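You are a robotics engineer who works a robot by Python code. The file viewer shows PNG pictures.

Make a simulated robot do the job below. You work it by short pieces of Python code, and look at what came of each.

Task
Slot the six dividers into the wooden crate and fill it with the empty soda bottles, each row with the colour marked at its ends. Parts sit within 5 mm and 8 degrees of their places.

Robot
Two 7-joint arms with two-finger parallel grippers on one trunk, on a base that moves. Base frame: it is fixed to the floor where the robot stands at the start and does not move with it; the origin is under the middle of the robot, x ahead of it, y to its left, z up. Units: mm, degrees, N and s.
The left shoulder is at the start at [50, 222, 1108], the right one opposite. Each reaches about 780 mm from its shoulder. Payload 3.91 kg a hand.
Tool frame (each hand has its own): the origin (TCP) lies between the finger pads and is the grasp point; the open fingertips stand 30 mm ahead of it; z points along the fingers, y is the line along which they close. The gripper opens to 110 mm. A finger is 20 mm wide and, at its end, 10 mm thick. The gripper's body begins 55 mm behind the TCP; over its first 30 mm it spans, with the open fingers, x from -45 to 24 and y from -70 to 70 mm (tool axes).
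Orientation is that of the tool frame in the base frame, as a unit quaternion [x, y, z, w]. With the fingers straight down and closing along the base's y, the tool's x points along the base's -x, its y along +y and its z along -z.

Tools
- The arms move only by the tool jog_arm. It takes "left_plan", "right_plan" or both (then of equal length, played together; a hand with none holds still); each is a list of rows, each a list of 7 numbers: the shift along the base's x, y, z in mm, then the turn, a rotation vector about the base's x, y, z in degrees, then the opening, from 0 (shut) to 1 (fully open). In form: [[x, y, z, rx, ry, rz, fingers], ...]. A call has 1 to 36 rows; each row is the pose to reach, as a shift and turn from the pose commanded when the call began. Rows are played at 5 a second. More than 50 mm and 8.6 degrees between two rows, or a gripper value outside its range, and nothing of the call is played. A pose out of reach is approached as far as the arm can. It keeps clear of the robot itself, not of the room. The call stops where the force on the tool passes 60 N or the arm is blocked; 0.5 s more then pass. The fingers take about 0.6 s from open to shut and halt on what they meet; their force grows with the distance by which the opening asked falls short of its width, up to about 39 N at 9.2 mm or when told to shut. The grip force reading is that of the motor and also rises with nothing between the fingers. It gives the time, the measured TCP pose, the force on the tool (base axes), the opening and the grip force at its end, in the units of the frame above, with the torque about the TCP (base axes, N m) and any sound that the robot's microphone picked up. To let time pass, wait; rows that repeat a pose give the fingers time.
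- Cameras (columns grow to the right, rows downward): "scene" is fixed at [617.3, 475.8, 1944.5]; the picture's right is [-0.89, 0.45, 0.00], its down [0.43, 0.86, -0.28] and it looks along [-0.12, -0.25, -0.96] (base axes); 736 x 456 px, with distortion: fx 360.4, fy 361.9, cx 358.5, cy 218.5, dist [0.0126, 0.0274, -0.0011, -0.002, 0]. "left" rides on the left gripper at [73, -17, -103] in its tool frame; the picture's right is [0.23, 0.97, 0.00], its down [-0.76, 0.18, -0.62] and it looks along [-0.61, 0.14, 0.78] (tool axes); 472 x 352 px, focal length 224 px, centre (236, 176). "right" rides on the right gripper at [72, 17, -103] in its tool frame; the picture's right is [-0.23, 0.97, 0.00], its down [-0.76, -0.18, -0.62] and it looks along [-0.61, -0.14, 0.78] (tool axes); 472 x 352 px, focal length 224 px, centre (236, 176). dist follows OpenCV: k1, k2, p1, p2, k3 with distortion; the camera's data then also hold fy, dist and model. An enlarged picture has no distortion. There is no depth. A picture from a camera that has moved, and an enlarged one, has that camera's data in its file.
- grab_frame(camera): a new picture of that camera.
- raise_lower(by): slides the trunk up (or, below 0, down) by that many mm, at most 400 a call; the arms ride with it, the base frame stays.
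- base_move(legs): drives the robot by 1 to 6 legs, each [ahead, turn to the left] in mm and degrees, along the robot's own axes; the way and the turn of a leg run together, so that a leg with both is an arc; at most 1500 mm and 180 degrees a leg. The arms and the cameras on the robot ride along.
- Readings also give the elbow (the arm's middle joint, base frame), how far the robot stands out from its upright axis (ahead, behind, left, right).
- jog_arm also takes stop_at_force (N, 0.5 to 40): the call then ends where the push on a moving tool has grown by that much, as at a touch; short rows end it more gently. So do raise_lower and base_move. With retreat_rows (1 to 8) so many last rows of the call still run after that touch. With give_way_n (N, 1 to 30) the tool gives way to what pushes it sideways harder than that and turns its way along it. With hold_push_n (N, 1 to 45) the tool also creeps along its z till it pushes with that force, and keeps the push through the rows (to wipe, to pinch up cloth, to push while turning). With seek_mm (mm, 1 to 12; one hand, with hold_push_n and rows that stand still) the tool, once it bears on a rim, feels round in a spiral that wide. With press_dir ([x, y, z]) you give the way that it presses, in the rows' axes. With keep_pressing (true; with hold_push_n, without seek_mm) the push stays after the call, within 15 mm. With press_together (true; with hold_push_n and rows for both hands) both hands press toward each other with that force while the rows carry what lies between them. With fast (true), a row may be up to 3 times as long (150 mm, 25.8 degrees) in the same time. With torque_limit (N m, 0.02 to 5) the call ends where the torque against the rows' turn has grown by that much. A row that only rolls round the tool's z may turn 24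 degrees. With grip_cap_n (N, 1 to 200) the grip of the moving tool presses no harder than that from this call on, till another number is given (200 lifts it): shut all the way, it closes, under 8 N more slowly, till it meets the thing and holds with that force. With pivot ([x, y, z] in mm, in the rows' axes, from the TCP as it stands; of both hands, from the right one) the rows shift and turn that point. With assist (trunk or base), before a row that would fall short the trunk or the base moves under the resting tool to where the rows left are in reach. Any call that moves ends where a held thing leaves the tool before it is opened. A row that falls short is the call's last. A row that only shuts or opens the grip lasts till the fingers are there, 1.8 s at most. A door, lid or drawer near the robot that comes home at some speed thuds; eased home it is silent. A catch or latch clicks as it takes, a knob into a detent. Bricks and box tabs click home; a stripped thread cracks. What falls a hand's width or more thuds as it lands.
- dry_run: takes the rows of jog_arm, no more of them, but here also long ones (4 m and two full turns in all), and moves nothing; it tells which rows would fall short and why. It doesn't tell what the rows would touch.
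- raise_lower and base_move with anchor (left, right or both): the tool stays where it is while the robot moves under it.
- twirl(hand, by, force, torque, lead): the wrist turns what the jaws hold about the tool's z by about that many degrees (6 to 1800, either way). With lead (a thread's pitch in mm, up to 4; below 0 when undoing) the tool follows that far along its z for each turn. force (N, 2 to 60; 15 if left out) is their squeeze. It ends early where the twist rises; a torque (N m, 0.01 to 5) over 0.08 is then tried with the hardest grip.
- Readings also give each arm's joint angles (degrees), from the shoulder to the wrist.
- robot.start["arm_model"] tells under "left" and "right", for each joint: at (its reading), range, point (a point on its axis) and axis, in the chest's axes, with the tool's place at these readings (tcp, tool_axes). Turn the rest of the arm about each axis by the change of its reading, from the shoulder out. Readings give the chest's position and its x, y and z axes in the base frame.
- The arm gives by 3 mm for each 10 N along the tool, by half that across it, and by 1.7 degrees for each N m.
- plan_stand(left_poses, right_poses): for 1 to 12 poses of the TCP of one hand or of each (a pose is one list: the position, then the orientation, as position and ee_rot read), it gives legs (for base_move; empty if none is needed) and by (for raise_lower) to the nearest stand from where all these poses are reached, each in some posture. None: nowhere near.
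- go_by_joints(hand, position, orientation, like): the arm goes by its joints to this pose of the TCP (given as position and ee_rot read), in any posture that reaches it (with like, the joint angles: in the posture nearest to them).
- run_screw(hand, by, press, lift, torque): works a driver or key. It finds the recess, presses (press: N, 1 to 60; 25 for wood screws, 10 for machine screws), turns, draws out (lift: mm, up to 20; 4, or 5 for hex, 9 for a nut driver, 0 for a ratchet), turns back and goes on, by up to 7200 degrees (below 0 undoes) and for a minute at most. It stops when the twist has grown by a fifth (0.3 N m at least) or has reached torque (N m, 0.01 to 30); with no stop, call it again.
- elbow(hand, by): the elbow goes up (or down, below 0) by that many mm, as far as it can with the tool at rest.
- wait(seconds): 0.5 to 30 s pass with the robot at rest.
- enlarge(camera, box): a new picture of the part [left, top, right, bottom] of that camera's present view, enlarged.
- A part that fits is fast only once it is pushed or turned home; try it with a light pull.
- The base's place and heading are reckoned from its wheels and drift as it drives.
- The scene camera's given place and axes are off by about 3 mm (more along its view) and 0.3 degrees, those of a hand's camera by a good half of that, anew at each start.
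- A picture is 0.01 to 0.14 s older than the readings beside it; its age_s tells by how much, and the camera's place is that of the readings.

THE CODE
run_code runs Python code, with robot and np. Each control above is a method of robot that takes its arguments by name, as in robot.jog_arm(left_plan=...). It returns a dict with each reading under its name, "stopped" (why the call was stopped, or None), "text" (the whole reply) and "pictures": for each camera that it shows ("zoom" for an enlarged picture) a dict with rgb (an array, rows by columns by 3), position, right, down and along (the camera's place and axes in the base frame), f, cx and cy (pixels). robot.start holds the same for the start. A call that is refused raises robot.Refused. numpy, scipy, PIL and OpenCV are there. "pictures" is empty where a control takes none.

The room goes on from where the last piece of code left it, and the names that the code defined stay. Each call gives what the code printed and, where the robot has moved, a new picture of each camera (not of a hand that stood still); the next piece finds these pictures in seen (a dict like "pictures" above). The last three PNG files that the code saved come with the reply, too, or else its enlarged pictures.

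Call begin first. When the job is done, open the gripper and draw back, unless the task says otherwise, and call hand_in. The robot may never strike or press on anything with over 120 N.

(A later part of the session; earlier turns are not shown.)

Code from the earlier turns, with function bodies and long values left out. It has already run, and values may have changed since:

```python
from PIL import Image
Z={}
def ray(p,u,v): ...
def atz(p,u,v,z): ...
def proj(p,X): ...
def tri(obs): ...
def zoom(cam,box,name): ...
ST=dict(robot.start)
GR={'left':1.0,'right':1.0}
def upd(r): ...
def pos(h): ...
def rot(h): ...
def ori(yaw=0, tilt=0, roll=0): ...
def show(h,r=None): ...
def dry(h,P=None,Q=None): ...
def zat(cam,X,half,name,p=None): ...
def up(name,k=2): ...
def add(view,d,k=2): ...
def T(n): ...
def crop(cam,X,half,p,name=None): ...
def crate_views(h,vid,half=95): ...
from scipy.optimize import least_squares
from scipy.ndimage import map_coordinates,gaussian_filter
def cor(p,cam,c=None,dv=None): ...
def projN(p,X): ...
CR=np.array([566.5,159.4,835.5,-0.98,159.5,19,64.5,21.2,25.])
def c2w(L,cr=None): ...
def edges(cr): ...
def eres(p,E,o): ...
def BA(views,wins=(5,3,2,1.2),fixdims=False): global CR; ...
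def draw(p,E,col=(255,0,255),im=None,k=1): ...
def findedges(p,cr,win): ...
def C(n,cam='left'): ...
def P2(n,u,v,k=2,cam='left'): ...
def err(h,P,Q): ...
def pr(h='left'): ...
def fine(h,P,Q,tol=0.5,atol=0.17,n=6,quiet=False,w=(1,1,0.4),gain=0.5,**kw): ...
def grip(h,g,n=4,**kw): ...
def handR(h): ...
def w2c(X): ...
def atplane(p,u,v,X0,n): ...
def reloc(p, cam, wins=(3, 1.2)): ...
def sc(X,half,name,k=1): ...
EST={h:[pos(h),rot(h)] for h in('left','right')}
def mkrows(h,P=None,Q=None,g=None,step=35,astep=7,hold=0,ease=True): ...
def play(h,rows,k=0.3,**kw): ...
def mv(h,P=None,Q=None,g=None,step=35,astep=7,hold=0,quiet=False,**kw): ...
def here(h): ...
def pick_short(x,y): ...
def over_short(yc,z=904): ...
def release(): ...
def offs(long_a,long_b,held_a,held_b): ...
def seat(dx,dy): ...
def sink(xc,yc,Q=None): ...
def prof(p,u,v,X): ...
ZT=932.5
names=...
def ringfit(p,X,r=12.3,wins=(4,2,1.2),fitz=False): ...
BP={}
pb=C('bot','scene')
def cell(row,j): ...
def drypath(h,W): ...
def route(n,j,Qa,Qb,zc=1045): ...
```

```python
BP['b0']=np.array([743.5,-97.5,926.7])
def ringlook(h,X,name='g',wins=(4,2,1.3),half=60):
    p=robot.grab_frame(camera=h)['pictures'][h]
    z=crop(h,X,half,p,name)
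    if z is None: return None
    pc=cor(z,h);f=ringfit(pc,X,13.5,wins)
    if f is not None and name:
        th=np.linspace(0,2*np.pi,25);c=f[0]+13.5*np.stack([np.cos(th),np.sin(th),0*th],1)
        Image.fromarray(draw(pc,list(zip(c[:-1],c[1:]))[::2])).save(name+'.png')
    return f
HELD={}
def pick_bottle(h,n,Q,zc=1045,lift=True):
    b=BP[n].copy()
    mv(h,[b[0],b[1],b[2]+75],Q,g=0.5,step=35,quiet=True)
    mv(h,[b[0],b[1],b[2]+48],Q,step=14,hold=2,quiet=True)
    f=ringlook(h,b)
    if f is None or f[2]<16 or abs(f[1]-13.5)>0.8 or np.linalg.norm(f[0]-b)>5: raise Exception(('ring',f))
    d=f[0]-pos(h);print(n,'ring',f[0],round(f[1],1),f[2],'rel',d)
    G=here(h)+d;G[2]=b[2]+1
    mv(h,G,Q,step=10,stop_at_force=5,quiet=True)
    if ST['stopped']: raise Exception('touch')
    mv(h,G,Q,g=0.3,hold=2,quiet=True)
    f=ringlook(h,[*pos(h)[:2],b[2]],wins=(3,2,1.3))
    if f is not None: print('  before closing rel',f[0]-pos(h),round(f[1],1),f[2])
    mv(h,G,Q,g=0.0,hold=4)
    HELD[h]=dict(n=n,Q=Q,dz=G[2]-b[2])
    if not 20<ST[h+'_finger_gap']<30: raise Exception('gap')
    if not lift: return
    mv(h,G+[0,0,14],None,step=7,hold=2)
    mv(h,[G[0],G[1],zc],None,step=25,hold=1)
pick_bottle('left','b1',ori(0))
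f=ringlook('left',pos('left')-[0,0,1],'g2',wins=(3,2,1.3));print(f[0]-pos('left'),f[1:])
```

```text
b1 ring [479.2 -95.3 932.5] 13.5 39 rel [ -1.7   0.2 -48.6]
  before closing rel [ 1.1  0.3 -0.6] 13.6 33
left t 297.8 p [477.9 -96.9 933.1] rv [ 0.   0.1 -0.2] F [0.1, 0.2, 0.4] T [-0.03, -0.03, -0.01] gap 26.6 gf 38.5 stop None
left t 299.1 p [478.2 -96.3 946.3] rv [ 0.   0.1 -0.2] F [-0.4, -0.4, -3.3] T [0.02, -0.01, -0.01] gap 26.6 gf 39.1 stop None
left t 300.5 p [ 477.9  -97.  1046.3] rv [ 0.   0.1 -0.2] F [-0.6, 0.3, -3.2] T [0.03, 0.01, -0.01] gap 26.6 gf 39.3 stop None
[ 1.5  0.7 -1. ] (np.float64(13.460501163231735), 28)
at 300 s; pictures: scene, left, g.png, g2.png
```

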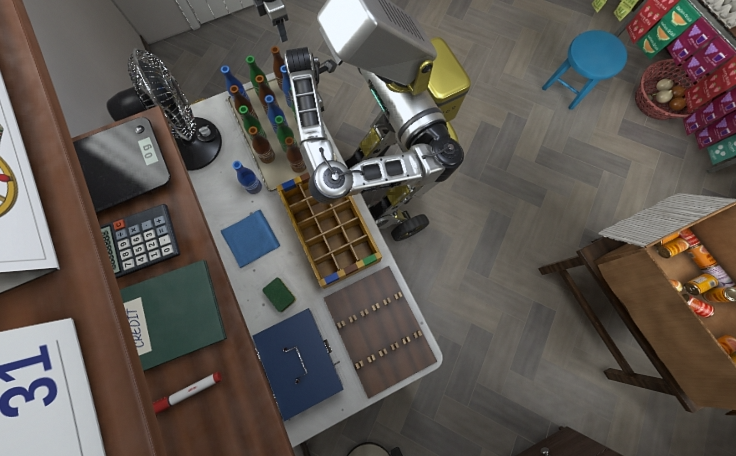

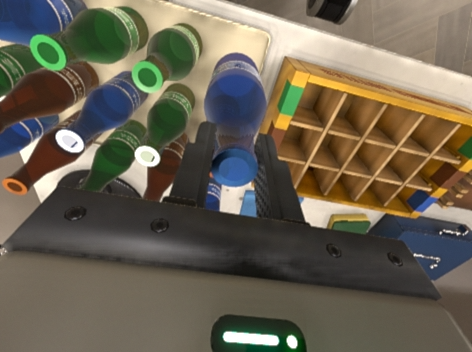

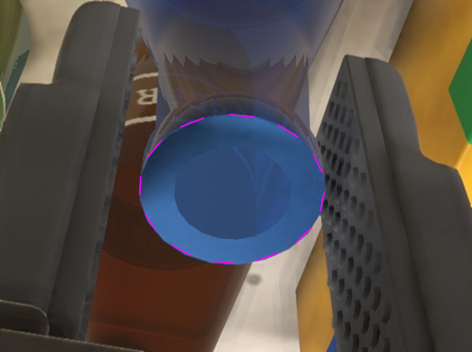

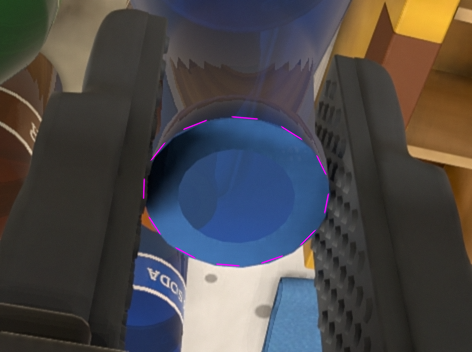

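```python
def circ(c,r,n=32):
    th=np.linspace(0,2*np.pi,n+1);c=np.array(c)+r*np.stack([np.cos(th),np.sin(th),0*th],1);return list(zip(c[:-1],c[1:]))
def locate(h,p=None):
    # true hand position from the crate's patches
    p=p or robot.grab_frame(camera=h)['pictures'][h];dv=np.zeros(6);E=edges(CR)
    for win in(4,2.5):
        o=findedges(cor(p,h,None,dv),CR,win)
        if len(o)<8: return None,p
        def f(x):
            e=eres(cor(p,h,None,x),E,o)/0.4
            return np.concatenate([np.sign(e)*np.sqrt(2*np.log1p(e*e/2)),x/np.array([1.5,1.5,1,.12,.12,.12])])
        dv=least_squares(f,dv).x
    return (dv,len(o)),p
def cellpic(h,c,off,name='g'):
    L,p=locate(h)
    dv=L[0] if L else np.zeros(6)
    z=crop(h,[c[0],c[1],850],65,p,name);pc=cor(z,h,None,dv)
    cc=w2c(c);sq=c2w([[cc[0]+a*30,cc[1]+b*30,-4.3] for a,b in((-1,-1),(1,-1),(1,1),(-1,1),(-1,-1))])
    im=draw(pc,list(zip(sq[:-1],sq[1:])),(0,255,255),k=2)
    top=pos(h)+dv[:3]+off
    for dz in(186.5,150,115): im=draw(pc,circ(top-[0,0,dz],27.5)[::2],im=im,k=2)
    Image.fromarray(im).save(name+'.png')
    print('locate',L,'bottle-cell',(top-c)[:2],'est-cell',(here(h)+off-c)[:2])
    return L
c=cell('b',2);off=np.array([1.3,0,-1])
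mv('left',[c[0]-off[0],c[1],1045],ori(0),step=25,hold=1)
mv('left',[c[0]-off[0],c[1],1025],ori(0),step=10,hold=3)
cellpic('left',c,off)
```

```text
left t 304.5 p [ 633.2  290.7 1044.3] rv [0.1 0.  0.1] F [-0.1, 1.2, -3.0] T [0.03, 0.0, 0.0] gap 26.6 gf 39.2 stop None
left t 305.8 p [ 632.4  288.2 1024.5] rv [0.1 0.  0.2] F [0.4, 0.4, -3.1] T [-0.02, 0.01, 0.03] gap 26.6 gf 39.0 stop None
locate (array([-0.6, -1.8, -0. , -0.1,  0. ,  0. ]), 20) bottle-cell [-0.3 -1.8] est-cell [ 0.1 -0. ]
at 306 s; pictures: scene, left, g.png
```

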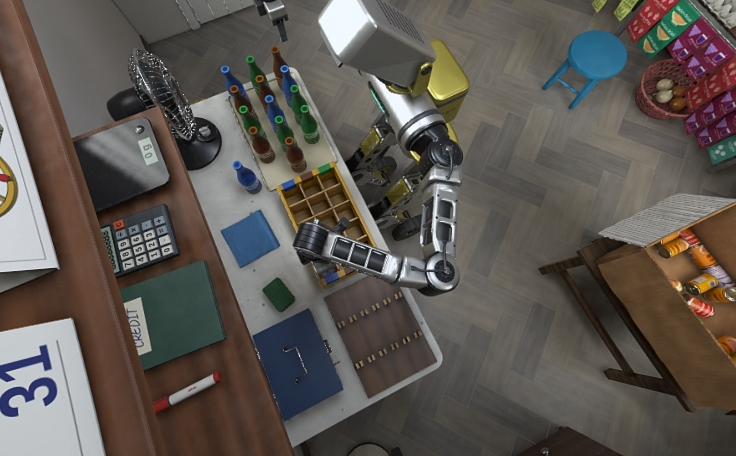

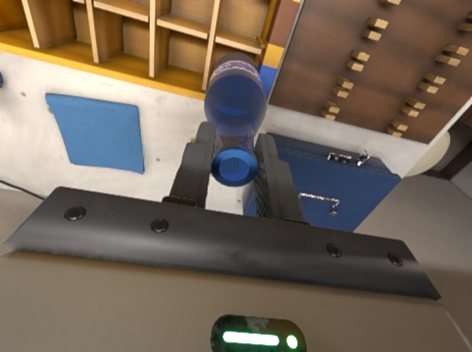

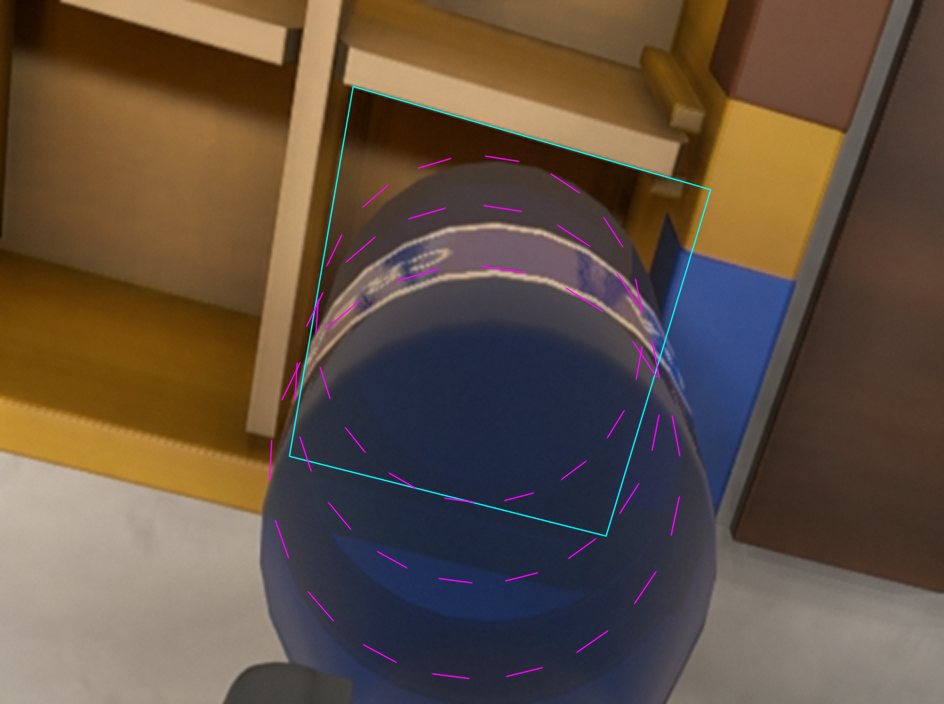

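```python
def insert(h,dx=0,dy=0,zfloor=934.5):
    P=here(h)+[dx,dy,0]
    z0=zfloor+HELD[h]['dz']
    if dx or dy: mv(h,P,None,hold=2,quiet=True)
    mv(h,[P[0],P[1],z0+68],None,step=4,stop_at_force=3,quiet=True)
    if ST['stopped']: return False
    mv(h,[P[0],P[1],z0+8],None,step=6,stop_at_force=4,quiet=True)
    if ST['stopped']: return False
    mv(h,[P[0],P[1],z0-7],None,step=2.5,stop_at_force=3.5,quiet=True)
    if not ST['stopped']: show(h)
    return bool(ST['stopped']) and abs(pos(h)[2]-z0)<4
def letgo(h,z=1010):
    mv(h,None,None,g=0.37,hold=3,quiet=True)
    P=here(h);mv(h,[P[0],P[1],z],None,step=18,quiet=True)
ok=insert('left');print(ok)
if ok: letgo('left')
sc(c2w([0,80,40]),70,'s1')
```

```text
left t 312.0 p [633.  287.5 940. ] rv [0.1 0.  0.1] F [-0.6, 0.5, -1.7] T [0.0, 0.02, 0.03] gap 26.4 gf 39.0 stop stopped in row 5 (left hand): the force on the tool changed by as much as was asked; the commanded pose now lies on the row's line, as far along as the tool got
False
at 312 s; pictures: scene, left, s1.png
```

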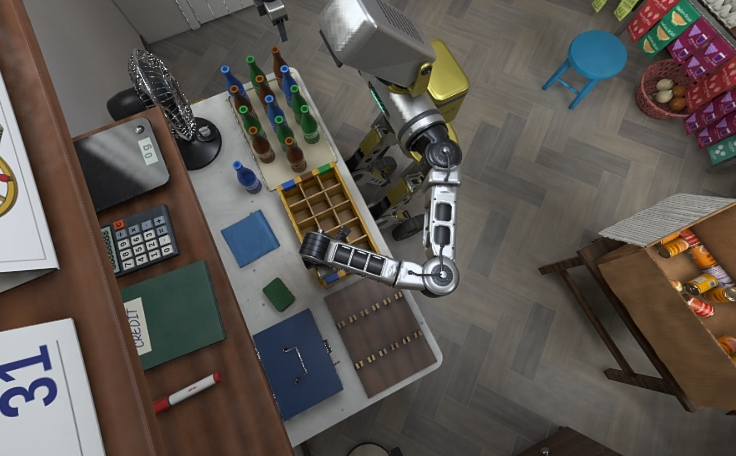

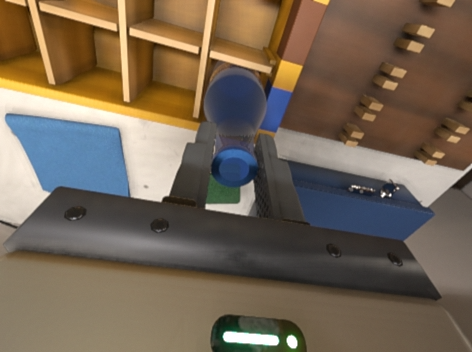

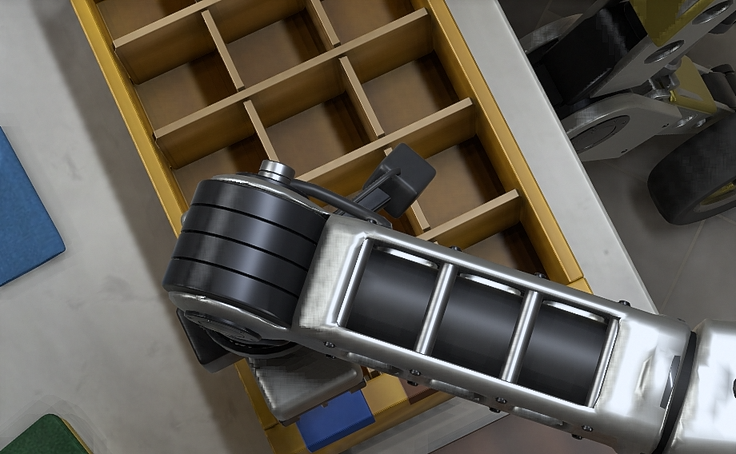

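```python
for i in range(2):
    r=play('left',[[0,0,-1.2,0,0,0,0]]*4,stop_at_force=8);show('left');print(r.get('left_mean force'))
f=ringlook('left',pos('left')-[0,0,1],'g2',wins=(3,2,1.3));print(f[0]-pos('left'),f[1:])
```

```text
left t 313.0 p [632.1 287.7 938.6] rv [ 0.1 -0.1  0.2] F [0.9, 0.8, 0.5] T [0.01, -0.09, 0.01] gap 26.4 gf 38.9 stop None
[0.71, 0.31, -0.73]
left t 314.0 p [632.3 287.8 938.6] rv [ 0.1 -0.1  0.1] F [0.2, 0.9, 4.2] T [0.02, -0.01, 0.01] gap 26.4 gf 39.2 stop None
[0.39, 0.78, 3.85]
[ 1.3  0.4 -1. ] (np.float64(13.544002061072796), 30)
at 314 s; pictures: scene, g2.png
```

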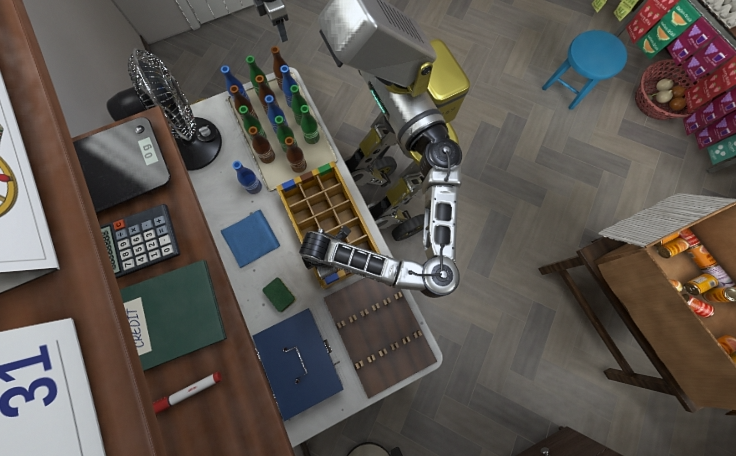

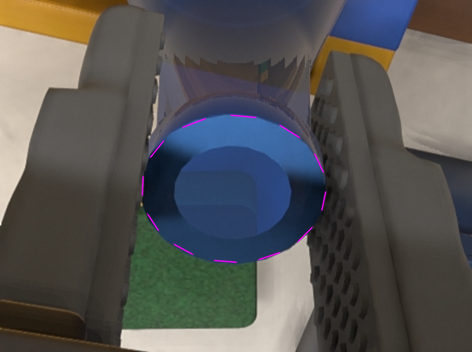

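```python
play('left',[[0,0,1,0,0,0,0]]*2)
letgo('left')
def insert(h,dx=0,dy=0,zfloor=938):
    P=here(h)+[dx,dy,0]
    z0=zfloor+HELD[h]['dz']
    if dx or dy: mv(h,P,None,hold=2,quiet=True)
    mv(h,[P[0],P[1],z0+68],None,step=4,stop_at_force=3,quiet=True)
    if ST['stopped']: return False
    mv(h,[P[0],P[1],z0+8],None,step=6,stop_at_force=4,quiet=True)
    if ST['stopped']: return False
    mv(h,[P[0],P[1],z0-7],None,step=2,stop_at_force=4,quiet=True)
    if not ST['stopped']: show(h)
    return bool(ST['stopped']) and abs(pos(h)[2]-z0)<4
def cell(row,j): return c2w([{'g':-65.1,'r':0,'b':65.1}[row],{2:130,1:63.8,0:-1.2,-1:-66.3,-2:-131}[j],0])
def inhand(h):
    f=ringlook(h,pos(h)-[0,0,HELD[h]['dz']],None,wins=(3,2,1.3))
    o=np.zeros(3) if f is None or f[2]<14 else f[0]-pos(h)
    ol=rot(h).inv().apply([o[0],o[1],0]);ol[1]=0
    print('  in hand',o,None if f is None else (round(f[1],1),f[2]))
    return ol
def carry(h,j,Q,via=(),zc=1050,pic=True):
    ol=inhand(h);off=Q.apply(ol)*0.7;off[2]=-HELD[h]['dz']
    c=cell(HELD[h]['n'][0],j)
    for v in via: mv(h,[v[0],v[1],zc],v[2] if len(v)>2 else None,step=28,quiet=True)
    mv(h,[c[0]-off[0],c[1]-off[1],zc],Q,step=28,hold=1,quiet=True)
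    mv(h,[c[0]-off[0],c[1]-off[1],1029],Q,step=10,hold=3)
    if pic: cellpic(h,c,off)
def cellpic(h,c,off,name='g'):
    p=robot.grab_frame(camera=h)['pictures'][h]
    z=crop(h,[c[0],c[1],850],65,p,name);pc=cor(z,h)
    cc=w2c(c);sq=c2w([[cc[0]+a*30,cc[1]+b*30,-4.3] for a,b in((-1,-1),(1,-1),(1,1),(-1,1),(-1,-1))])
    im=draw(pc,list(zip(sq[:-1],sq[1:])),(0,255,255),k=2)
    top=pos(h)+off
    im=draw(pc,circ(top-[0,0,186],27.5)[::2],im=im,k=2)
    Image.fromarray(im).save(name+'.png')
    print('bottle-cell',(top-c)[:2])
pick_bottle('left','r1',ori(0),zc=1050)
carry('left',2,ori(0))
```

```text
r1 ring [565.7 -97.  932.5] 13.5 27 rel [ -2.8   1.  -48.7]
  before closing rel [ 2.2 -0.6 -0.9] 13.6 23
left t 326.4 p [565.6 -96.1 933.5] rv [ 0.  -0.1  0. ] F [-0.2, -0.3, 0.4] T [0.02, -0.02, -0.02] gap 26.6 gf 38.9 stop None
left t 327.7 p [566.3 -96.5 946. ] rv [ 0.  -0.1  0. ] F [0.8, 0.1, -3.3] T [0.0, -0.01, 0.0] gap 26.6 gf 39.3 stop None
left t 329.4 p [ 565.   -99.3 1050.1] rv [ 0.  -0.1  0. ] F [0.3, 0.4, -2.9] T [0.03, 0.02, 0.03] gap 26.6 gf 38.9 stop None
  in hand [ 3.8 -0.3 -1. ] (np.float64(13.6), 24)
left t 334.3 p [ 565.1  289.2 1028. ] rv [ 0.  -0.1  0. ] F [0.0, -0.5, -3.3] T [0.0, 0.0, 0.0] gap 26.6 gf 39.0 stop None
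bottle-cell [-0.6  0.4]
at 334 s; pictures: scene, left, g.png
```

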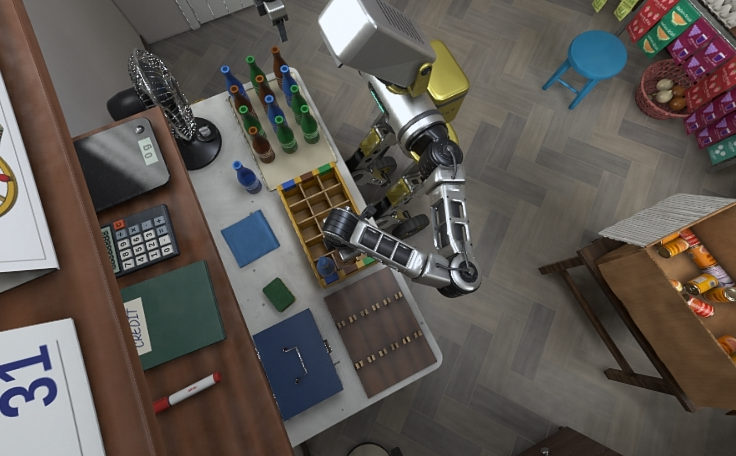

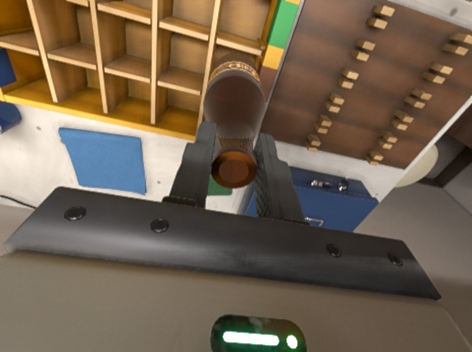

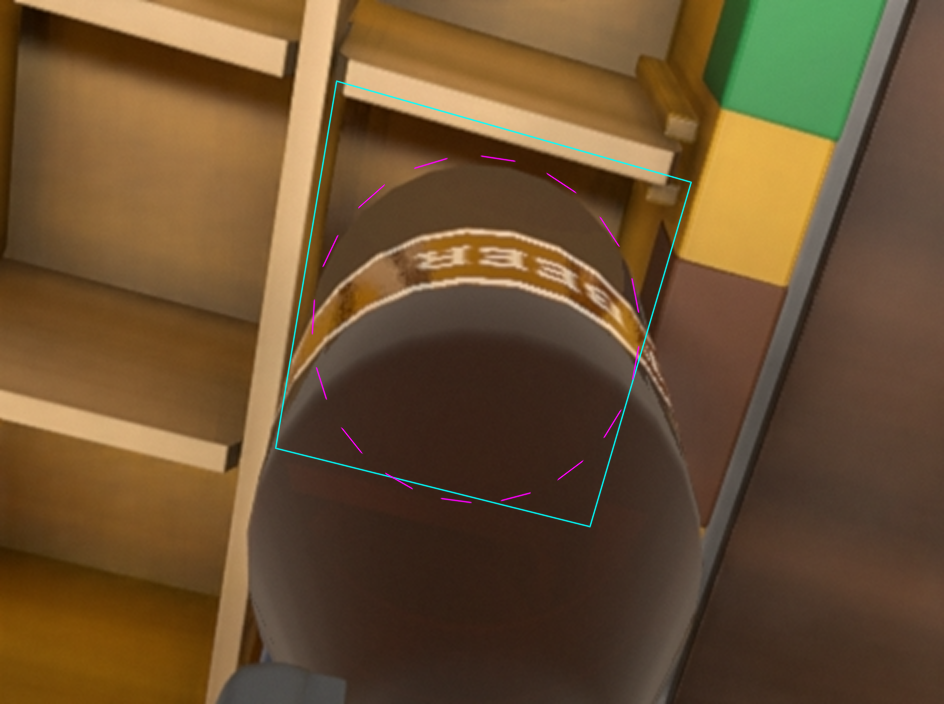

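```python
ok=insert('left',1.0,0);print(ok)
if ok:
    letgo('left')
    pick_bottle('left','g1',ori(0),zc=1050)
    carry('left',2,ori(0))
```

```text
left t 341.8 p [566.5 288.9 939.6] rv [ 0.  -0.1  0. ] F [0.0, 0.2, -2.5] T [0.01, 0.02, -0.01] gap 26.6 gf 38.7 stop stopped in row 7 (left hand): the force on the tool changed by as much as was asked; the commanded pose now lies on the row's line, as far along as the tool got
True
g1 ring [ 478.2 -178.4  932.5] 13.4 35 rel [ -0.4   1.9 -47.9]
  before closing rel [ 1.3 -0.8 -0.1] 13.7 28
left t 353.4 p [ 478.2 -176.5  933.1] rv [-0.1 -0.2 -0.1] F [-0.7, -1.0, -0.3] T [0.01, -0.01, 0.0] gap 26.7 gf 39.1 stop None
left t 355.3 p [ 478.8 -177.9  947.8] rv [ 0.  -0.2 -0.1] F [-0.5, 0.8, -2.5] T [0.02, -0.02, -0.02] gap 26.7 gf 38.9 stop None
left t 356.9 p [ 476.9 -178.2 1049.7] rv [-0.1 -0.2 -0.2] F [-0.2, -0.5, -2.6] T [-0.04, -0.01, -0.02] gap 26.7 gf 39.0 stop None
  in hand [-0.5  2.  -1. ] (np.float64(13.8), 30)
left t 362.4 p [ 504.2  290.5 1029.2] rv [-0.1 -0.2 -0.1] F [0.8, 0.1, -2.5] T [-0.01, -0.04, 0.02] gap 26.1 gf 39.2 stop None
bottle-cell [0.7 0.8]
at 362 s; pictures: scene, left, g.png
```

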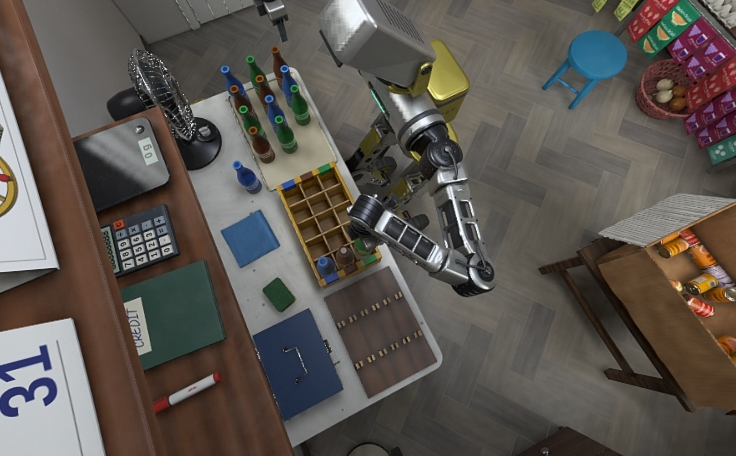

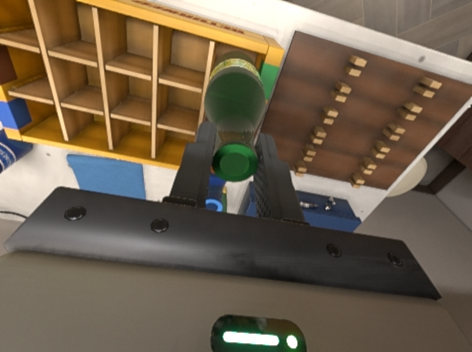

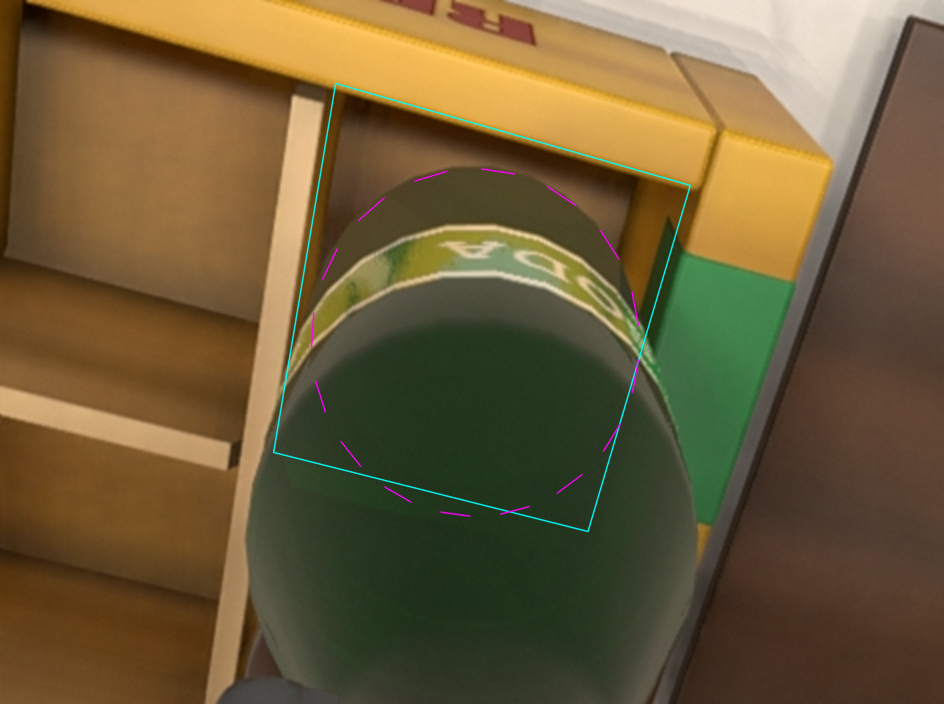

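```python
def letgo(h,z=1010):
    mv(h,here(h)-[0,0,1.2],None,hold=1,quiet=True)
    mv(h,None,None,g=0.37,hold=3,quiet=True)
    P=here(h);mv(h,[P[0],P[1],z],None,step=18,quiet=True)
ok=insert('left',0,0);print(ok)
if ok:
    letgo('left')
    pick_bottle('left','g2',ori(0),zc=1050)
    carry('left',1,ori(0))
```

```text
left t 368.7 p [504.5 290.3 943. ] rv [ 0.1  0.2 -0.1] F [-0.6, -0.2, -2.6] T [-0.01, -0.02, -0.01] gap 26.1 gf 38.8 stop stopped in row 5 (left hand): the force on the tool changed by as much as was asked; the commanded pose now lies on the row's line, as far along as the tool got
False
at 369 s; pictures: scene, left
```

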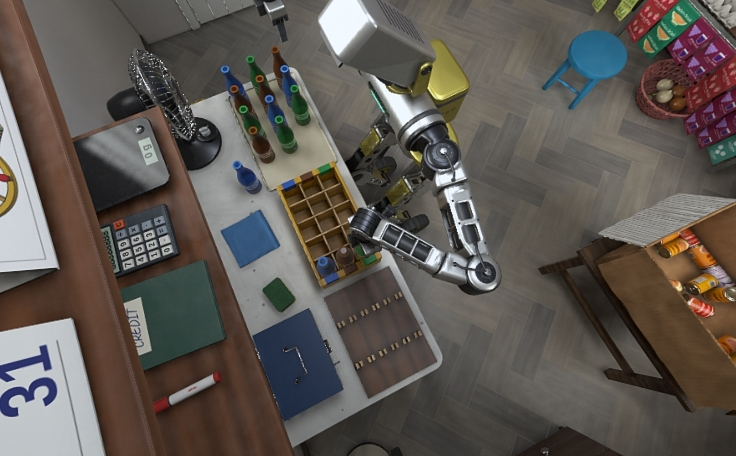

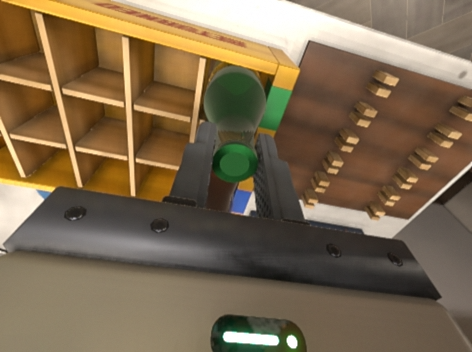

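```python
def settle(h,n=6):
    for i in range(n):
        r=play(h,[[0,0,-1.2,0,0,0,GR[h]]]*4,stop_at_force=8)
        F=r.get(h+'_mean force') or ST[h+'_contact_force']
        print('  settle',pos(h),F)
        if F[2]>-0.5: return True
    return False
ok=settle('left')
if ok:
    mv('left',None,None,g=0.37,hold=3,quiet=True)
    P=here('left');mv('left',[P[0],P[1],990],None,step=18,hold=2,quiet=True)
    for z in(937.5,941):
        f=ringlook('left',[P[0],P[1],z]);print(z,f)
    sc(c2w([0,120,60]),60,'s1')
```

```text
settle [504.4 290.3 943. ] [-0.7, 0.03, -0.38]
937.5 (array([502.8, 289.2, 937.5]), np.float64(13.533927498630792), 40)
941 (array([501.1, 288.8, 941. ]), np.float64(13.227613280123885), 40)
at 372 s; pictures: scene, left, g.png, s1.png
```

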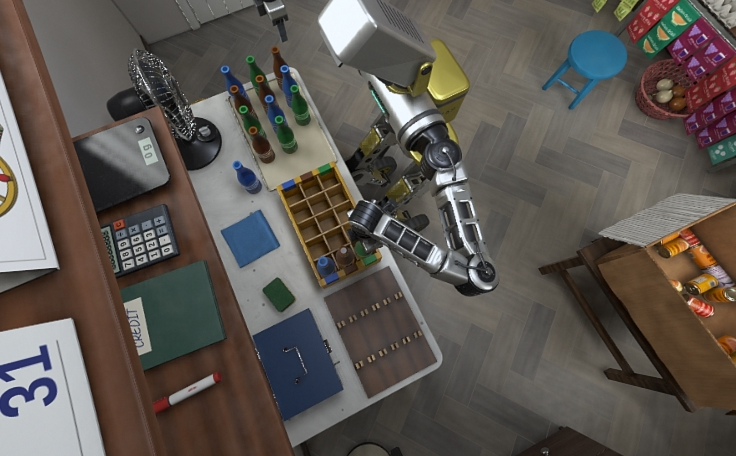

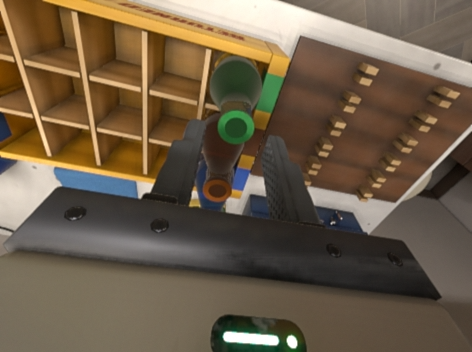

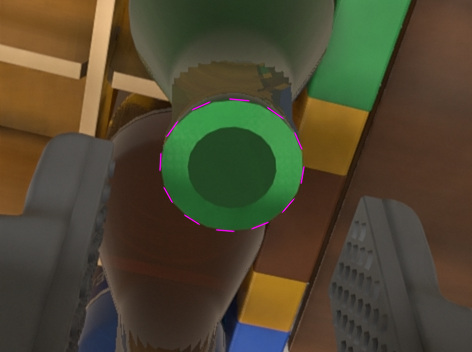

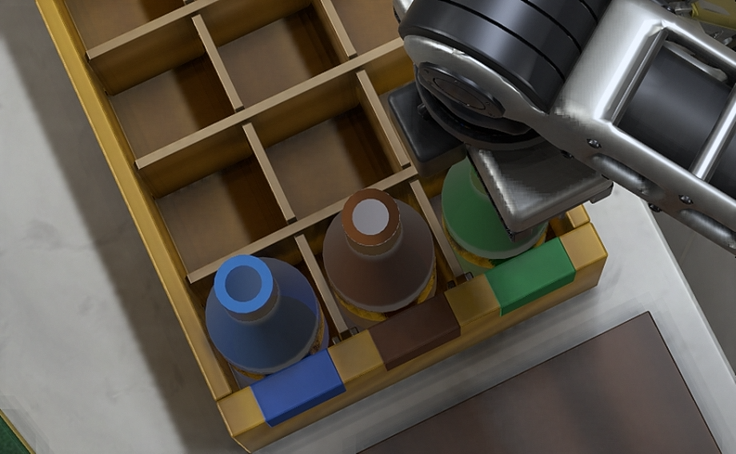

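```python
def insert(h,dx=0,dy=0,zfloor=938):
    P=here(h)+[dx,dy,0]
    z0=zfloor+HELD[h]['dz']
    if dx or dy: mv(h,P,None,hold=2,quiet=True)
    mv(h,[P[0],P[1],z0+68],None,step=4,stop_at_force=3,quiet=True)
    if ST['stopped']: return False
    mv(h,[P[0],P[1],z0+10],None,step=6,stop_at_force=4,quiet=True)
    if ST['stopped']: return False
    mv(h,[P[0],P[1],z0-7],None,step=2,stop_at_force=4,quiet=True)
    if not ST['stopped']: show(h);return False
    return -4<pos(h)[2]-z0<7 and settle(h,4)
def letgo(h,z=1010):
    mv(h,None,None,g=0.37,hold=3,quiet=True)
    P=here(h);mv(h,[P[0],P[1],z],None,step=18,quiet=True)
mv('left',[504,289,1015],None,quiet=True)
pick_bottle('left','g2',ori(0),zc=1050)
carry('left',1,ori(0))
```

```text
g2 ring [ 566.  -178.6  932.5] 13.4 39 rel [ -1.9   2.  -46.6]
  before closing rel [ 1.1  0.9 -1.2] 13.7 30
left t 382.3 p [ 565.8 -178.7  935.3] rv [-0.2  0.   0. ] F [0.7, -0.3, 0.3] T [-0.01, 0.0, -0.01] gap 26.4 gf 39.3 stop None
left t 384.0 p [ 564.1 -178.5  946.6] rv [-0.2  0.   0. ] F [-0.6, 0.4, -3.9] T [-0.02, 0.01, 0.0] gap 26.4 gf 38.8 stop None
left t 385.8 p [ 564.5 -176.7 1050.9] rv [-0.2  0.   0. ] F [0.3, 0.0, -2.7] T [-0.01, 0.01, -0.03] gap 26.4 gf 39.0 stop None
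  in hand [ 1.8 -0.1 -1. ] (np.float64(13.3), 26)
left t 391.0 p [ 501.8  223.8 1029.7] rv [-0.2  0.   0. ] F [-0.9, 0.0, -1.8] T [0.0, -0.02, -0.03] gap 26.4 gf 39.3 stop None
bottle-cell [0.8 0.3]
at 391 s; pictures: scene, left, g.png
```

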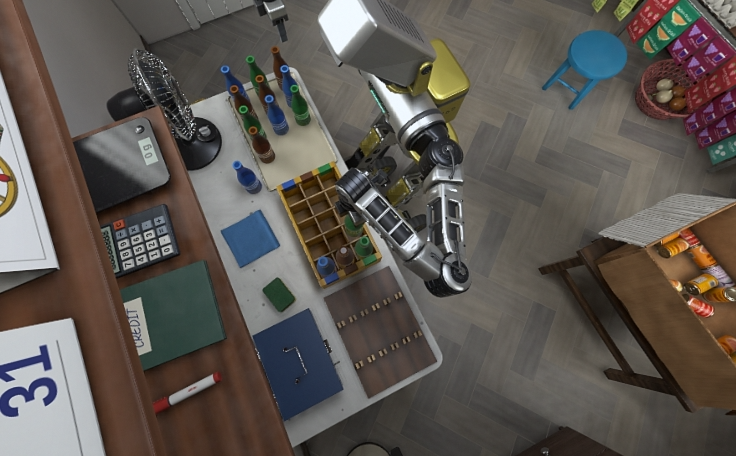

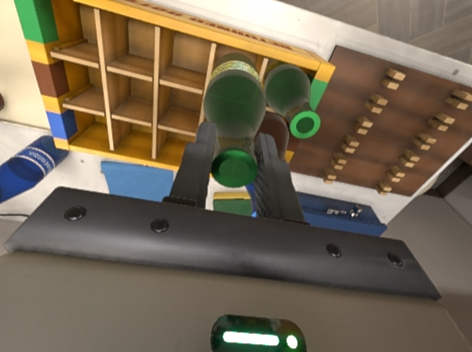

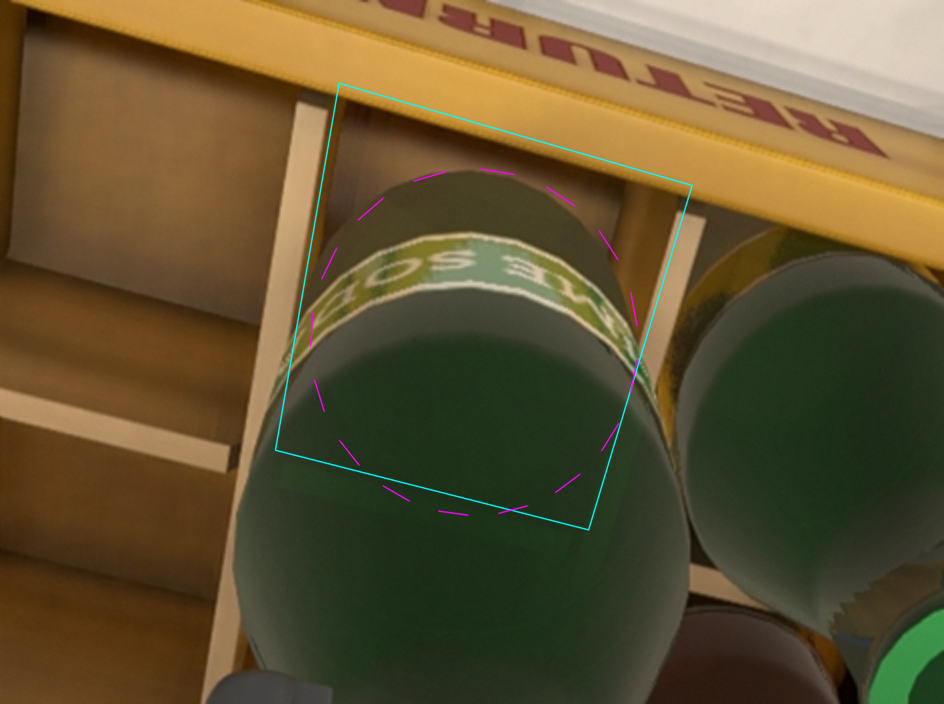

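```python
ok=insert('left',0.6,0);print(ok)
if ok:
    letgo('left')
    mv('left',[520,100,1030],ori(0),quiet=True)
    for n,j in [('r2',1),('b0',1)]:
        for t,ya,yb in((8,-40,-10),(12,-40,-10),(15,-40,0)):
            print(n,t,drypath('left',route(n,j,ori(ya,t),ori(yb,t),1050))[:160])
```

```text
left t 398.7 p [502.  223.9 939.2] rv [ 0.3 -0.1  0.1] F [-0.2, 0.6, -2.9] T [0.0, 0.03, 0.02] gap 26.4 gf 39.3 stop stopped in row 9 (left hand): the force on the tool changed by as much as was asked; the commanded pose now lies on the row's line, as far along as the tool got
  settle [502.2 223.9 939.2] [-0.05, 0.22, 1.86]
True
r2 8 every row is in reach
r2 12 every row is in reach
r2 15 every row is in reach
b0 8 every row is in reach
b0 12 every row is in reach
b0 15 every row is in reach
at 404 s; pictures: scene, left
```

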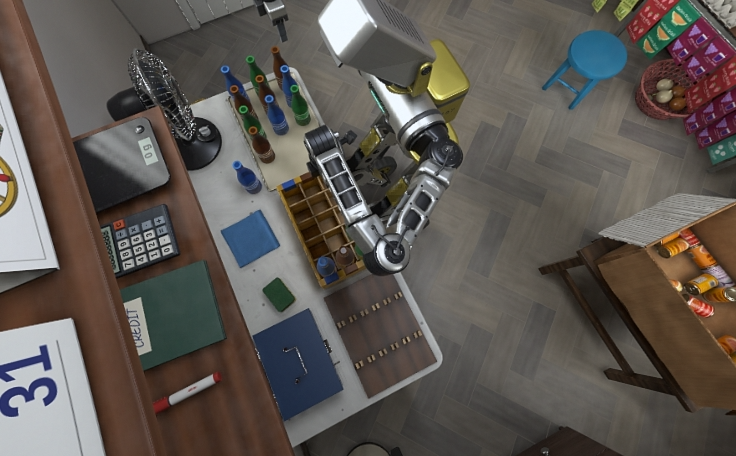

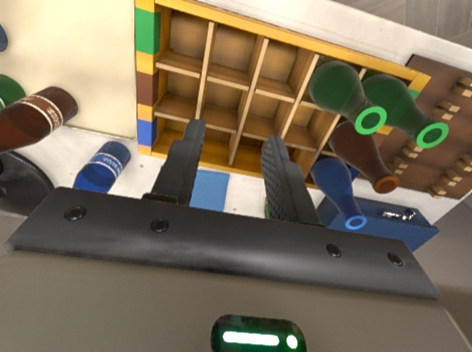

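```python
pick_bottle('left','r2',ori(-40,10),zc=1050)
carry('left',1,ori(0,10),via=[(600,-60,ori(-30,10)),(567,60,ori(-10,10))])
```

```text
r2 ring [ 653.7 -181.5  932.5] 13.5 40 rel [ -2.4  -1.2 -46.5]
  before closing rel [ 2.6  0.7 -0.8] 13.7 37
left t 412.2 p [ 651.6 -182.   933.4] rv [ -3.4  -9.6 -40. ] F [-0.6, 0.5, -0.3] T [0.01, -0.01, 0.01] gap 26.7 gf 39.5 stop None
left t 413.5 p [ 651.4 -182.6  947.9] rv [ -3.5  -9.6 -40. ] F [-0.7, 0.5, -3.6] T [0.04, 0.0, 0.01] gap 26.7 gf 39.1 stop None
left t 415.3 p [ 654.3 -182.4 1051.1] rv [ -3.5  -9.6 -40. ] F [-0.6, -0.4, -3.1] T [0.03, 0.0, 0.03] gap 26.7 gf 38.6 stop None
  in hand [-0.1 -0.9 -1. ] (np.float64(13.8), 38)
left t 421.9 p [ 567.3  222.1 1027.9] rv [ -0.2 -10.1   0.1] F [0.3, 0.6, -2.1] T [-0.01, 0.0, 0.0] gap 26.7 gf 39.4 stop None
bottle-cell [ 0.2 -0.5]
at 422 s; pictures: scene, left, g.png
```

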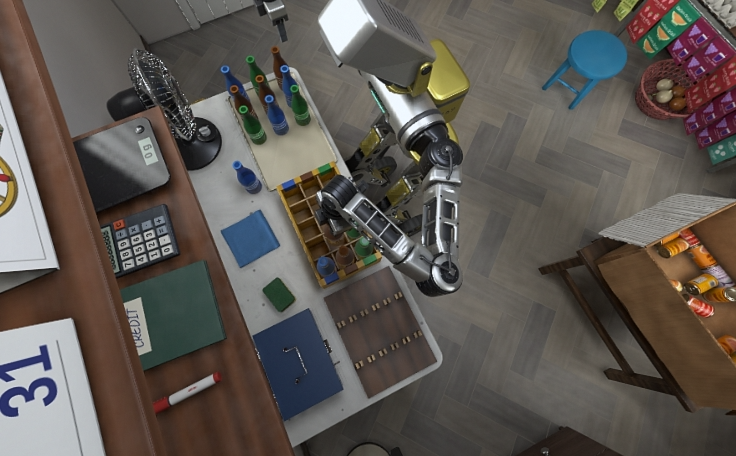

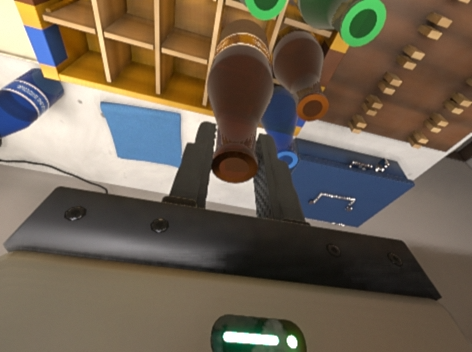

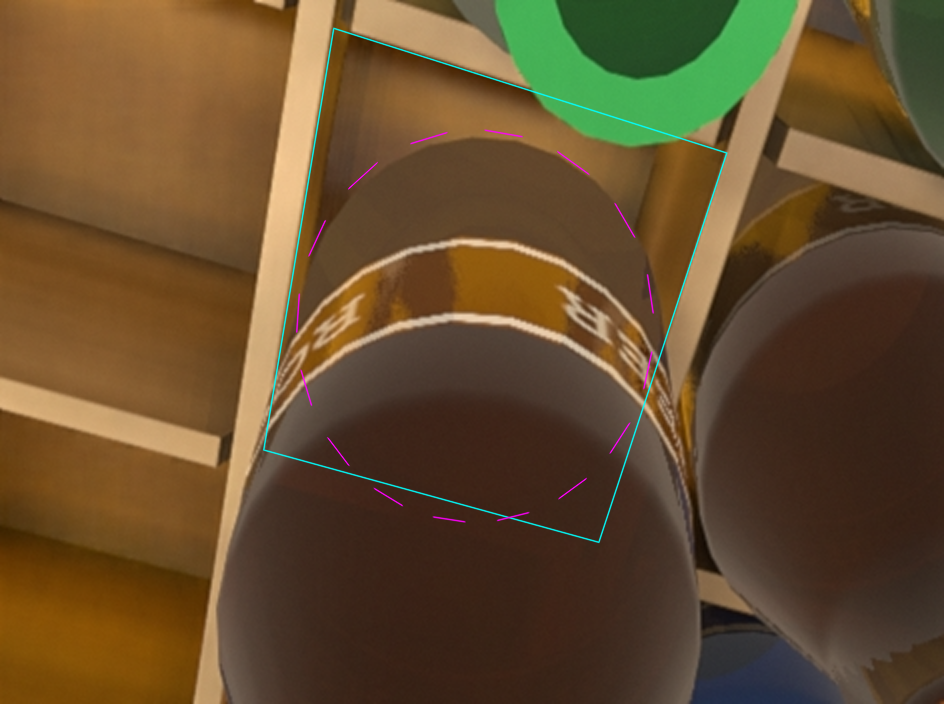

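```python
ok=insert('left',0,0.3);print(ok)
if ok:
    letgo('left')
    mv('left',[600,20,1015],ori(-25,15),quiet=True)
    BP['b0'][2]=929
    pick_bottle('left','b0',ori(-35,15),zc=975)
    upd(robot.wait(seconds=1));print(ST['left_contact_force'],ST.get('left_mean force'))
```

```text
left t 429.4 p [567.7 224.  940.2] rv [ -0.2 -10.1   0.1] F [0.1, -0.2, -2.0] T [0.01, -0.01, -0.01] gap 26.7 gf 39.1 stop stopped in row 8 (left hand): the force on the tool changed by as much as was asked; the commanded pose now lies on the row's line, as far along as the tool got
  settle [567.2 223.2 940.2] [-0.18, 0.3, -0.55]
  settle [567.3 223.2 940.2] [-0.14, 0.29, 2.23]
True
b0 ring [741.4 -96.9 929. ] 13.2 40 rel [ -3.2   2.1 -47.5]
  before closing rel [ 1.7 -3.6 -0.6] 13.4 33
left t 443.1 p [740.7 -95.  929.6] rv [ -4.4 -14.7 -35. ] F [0.7, -0.8, -1.1] T [0.04, -0.05, 0.01] gap 26.7 gf 38.7 stop None
left t 444.4 p [740.6 -96.6 943.8] rv [ -4.4 -14.6 -34.7] F [-0.9, 0.4, -2.8] T [0.01, -0.03, 0.01] gap 26.7 gf 39.3 stop None
left t 445.4 p [741.7 -95.3 974.8] rv [ -4.4 -14.5 -34.7] F [0.0, 0.6, -3.0] T [0.02, 0.0, 0.0] gap 26.7 gf 39.1 stop None
[0.2, 0.9, -2.4] [-0.17, -0.13, -2.79]
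at 446 s; pictures: scene, left, g.png
```

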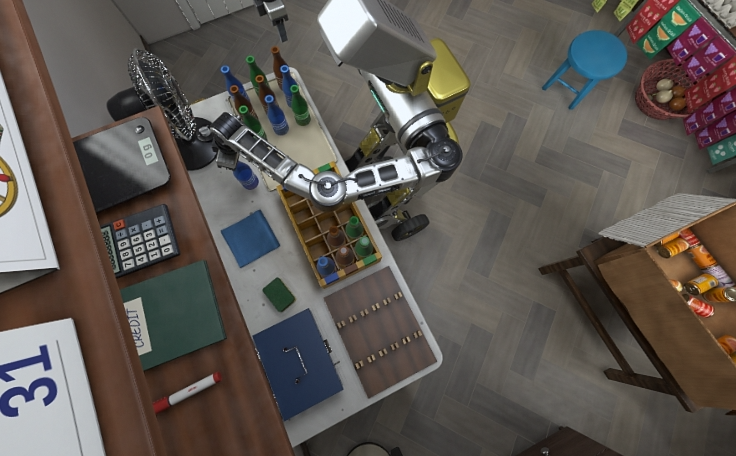

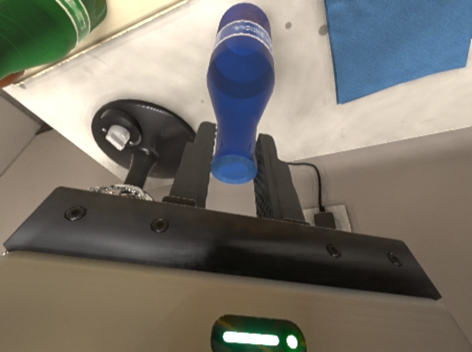

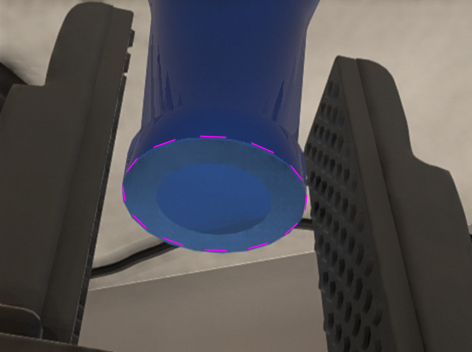

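```python
HELD['left']['dz']=3.0
mv('left',[690,-97,1000],None,step=20,quiet=True)
carry('left',1,ori(0,15),via=[(655,-90,ori(-30,15)),(632,60,ori(-10,15))],zc=1055)
```

```text
in hand [0. 0. 0.] (np.float64(13.0), 13)
left t 454.2 p [ 633.1  220.3 1027.9] rv [  0.  -14.9  -0.1] F [0.2, 0.6, -2.6] T [0.04, -0.05, 0.01] gap 26.7 gf 39.5 stop None
bottle-cell [ 0.6 -1.4]
at 454 s; pictures: scene, left, g.png
```

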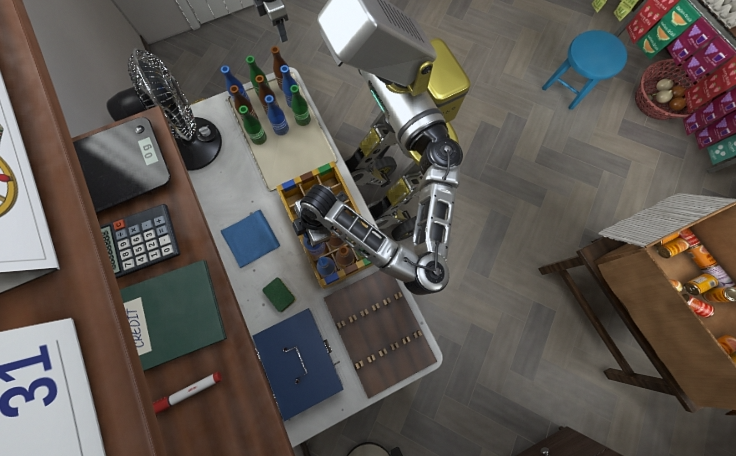

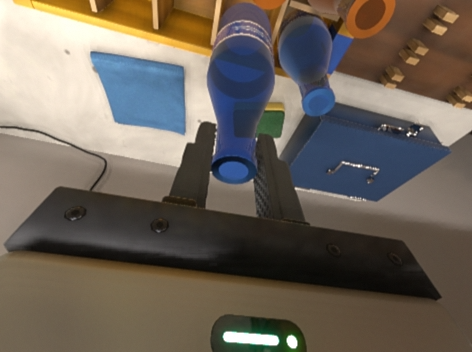

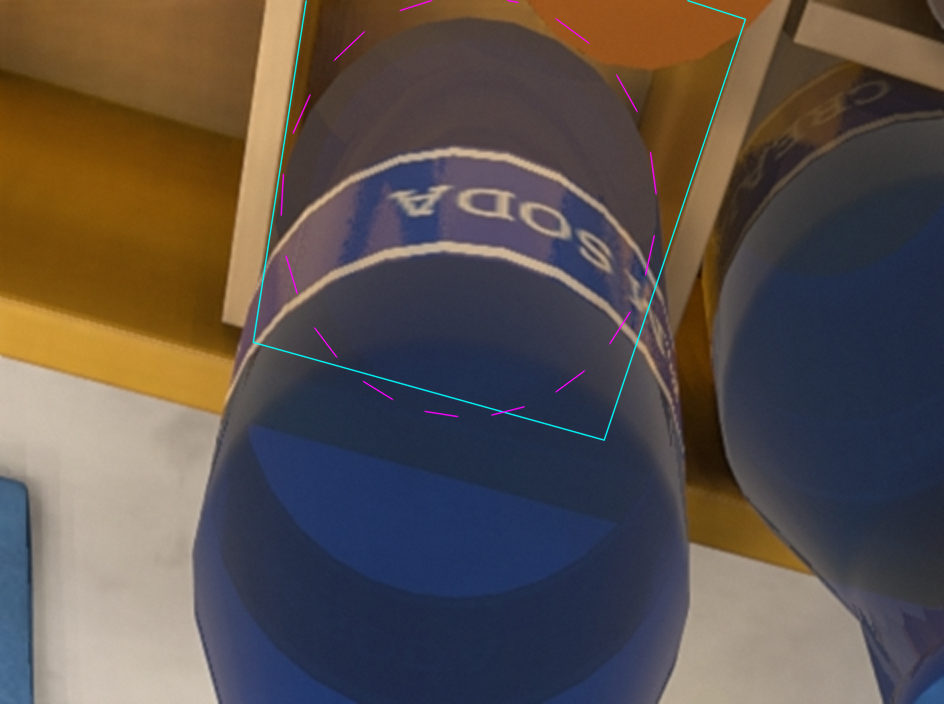

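```python
ok=insert('left',-2.3,0.5);print(ok)
if ok:
    letgo('left',1020)
    mv('left',[520,430,1040],ori(30,0),g=0.5,quiet=True)
    for n,j in [('g3',0),('b3',0),('g4',-1),('r3',0),('r4',-1),('b4',-1),('r5',-2),('g5',-2),('b5',-2)]:
        print(n,drypath('right',route(n,j,ori(0),ori(0),1050))[:200])
    sc(c2w([0,60,60]),80,'s1')
```

```text
left t 461.8 p [629.7 221.8 940.1] rv [  0.  -14.9  -0.2] F [0.6, 0.2, -2.6] T [0.0, 0.02, -0.01] gap 26.7 gf 38.9 stop stopped in row 9 (left hand): the force on the tool changed by as much as was asked; the commanded pose now lies on the row's line, as far along as the tool got
  settle [629.7 221.7 940.1] [-0.15, 0.07, -0.29]
True
g3 every row is in reach
b3 right hand would fall short: row 4, 5 (row 4: joint 1, 2 at its end (1 is at the shoulder); short by 261.0 mm and 0.0 degrees; another posture of the arm reaches the last pose; with assist the robot l
g4 right hand would fall short: row 4, 5 (row 4: joint 1, 2 at its end (1 is at the shoulder); short by 210.0 mm and 0.0 degrees; another posture of the arm reaches the last pose; with assist the robot l
r3 right hand would fall short: row 4, 5 (row 4: joint 1, 2 at its end (1 is at the shoulder); short by 253.0 mm and 0.0 degrees; another posture of the arm reaches the last pose; with assist the robot l
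r4 right hand would fall short: row 4, 5 (row 4: joint 1, 2 at its end (1 is at the shoulder); short by 207.0 mm and 0.0 degrees; another posture of the arm reaches the last pose; with assist the robot l
b4 right hand would fall short: row 4, 5 (row 4: joint 1, 2 at its end (1 is at the shoulder); short by 196.0 mm and 0.0 degrees; another posture of the arm reaches the last pose; with assist the robot l
r5 right hand would fall short: row 4, 5 (row 4: joint 2 at its end (1 is at the shoulder); short by 120.0 mm and 0.0 degrees; another posture of the arm reaches the last pose; with assist the robot look
g5 right hand would fall short: row 4, 5 (row 4: joint 2 at its end (1 is at the shoulder); short by 115.0 mm and 0.0 degrees; another posture of the arm reaches the last pose; with assist the robot look
b5 right hand would fall short: row 4, 5 (row 4: joint 1, 2 at its end (1 is at the shoulder); short by 152.0 mm and 0.0 degrees; another posture of the arm reaches the last pose; with assist the robot l
at 468 s; pictures: scene, left, s1.png
```

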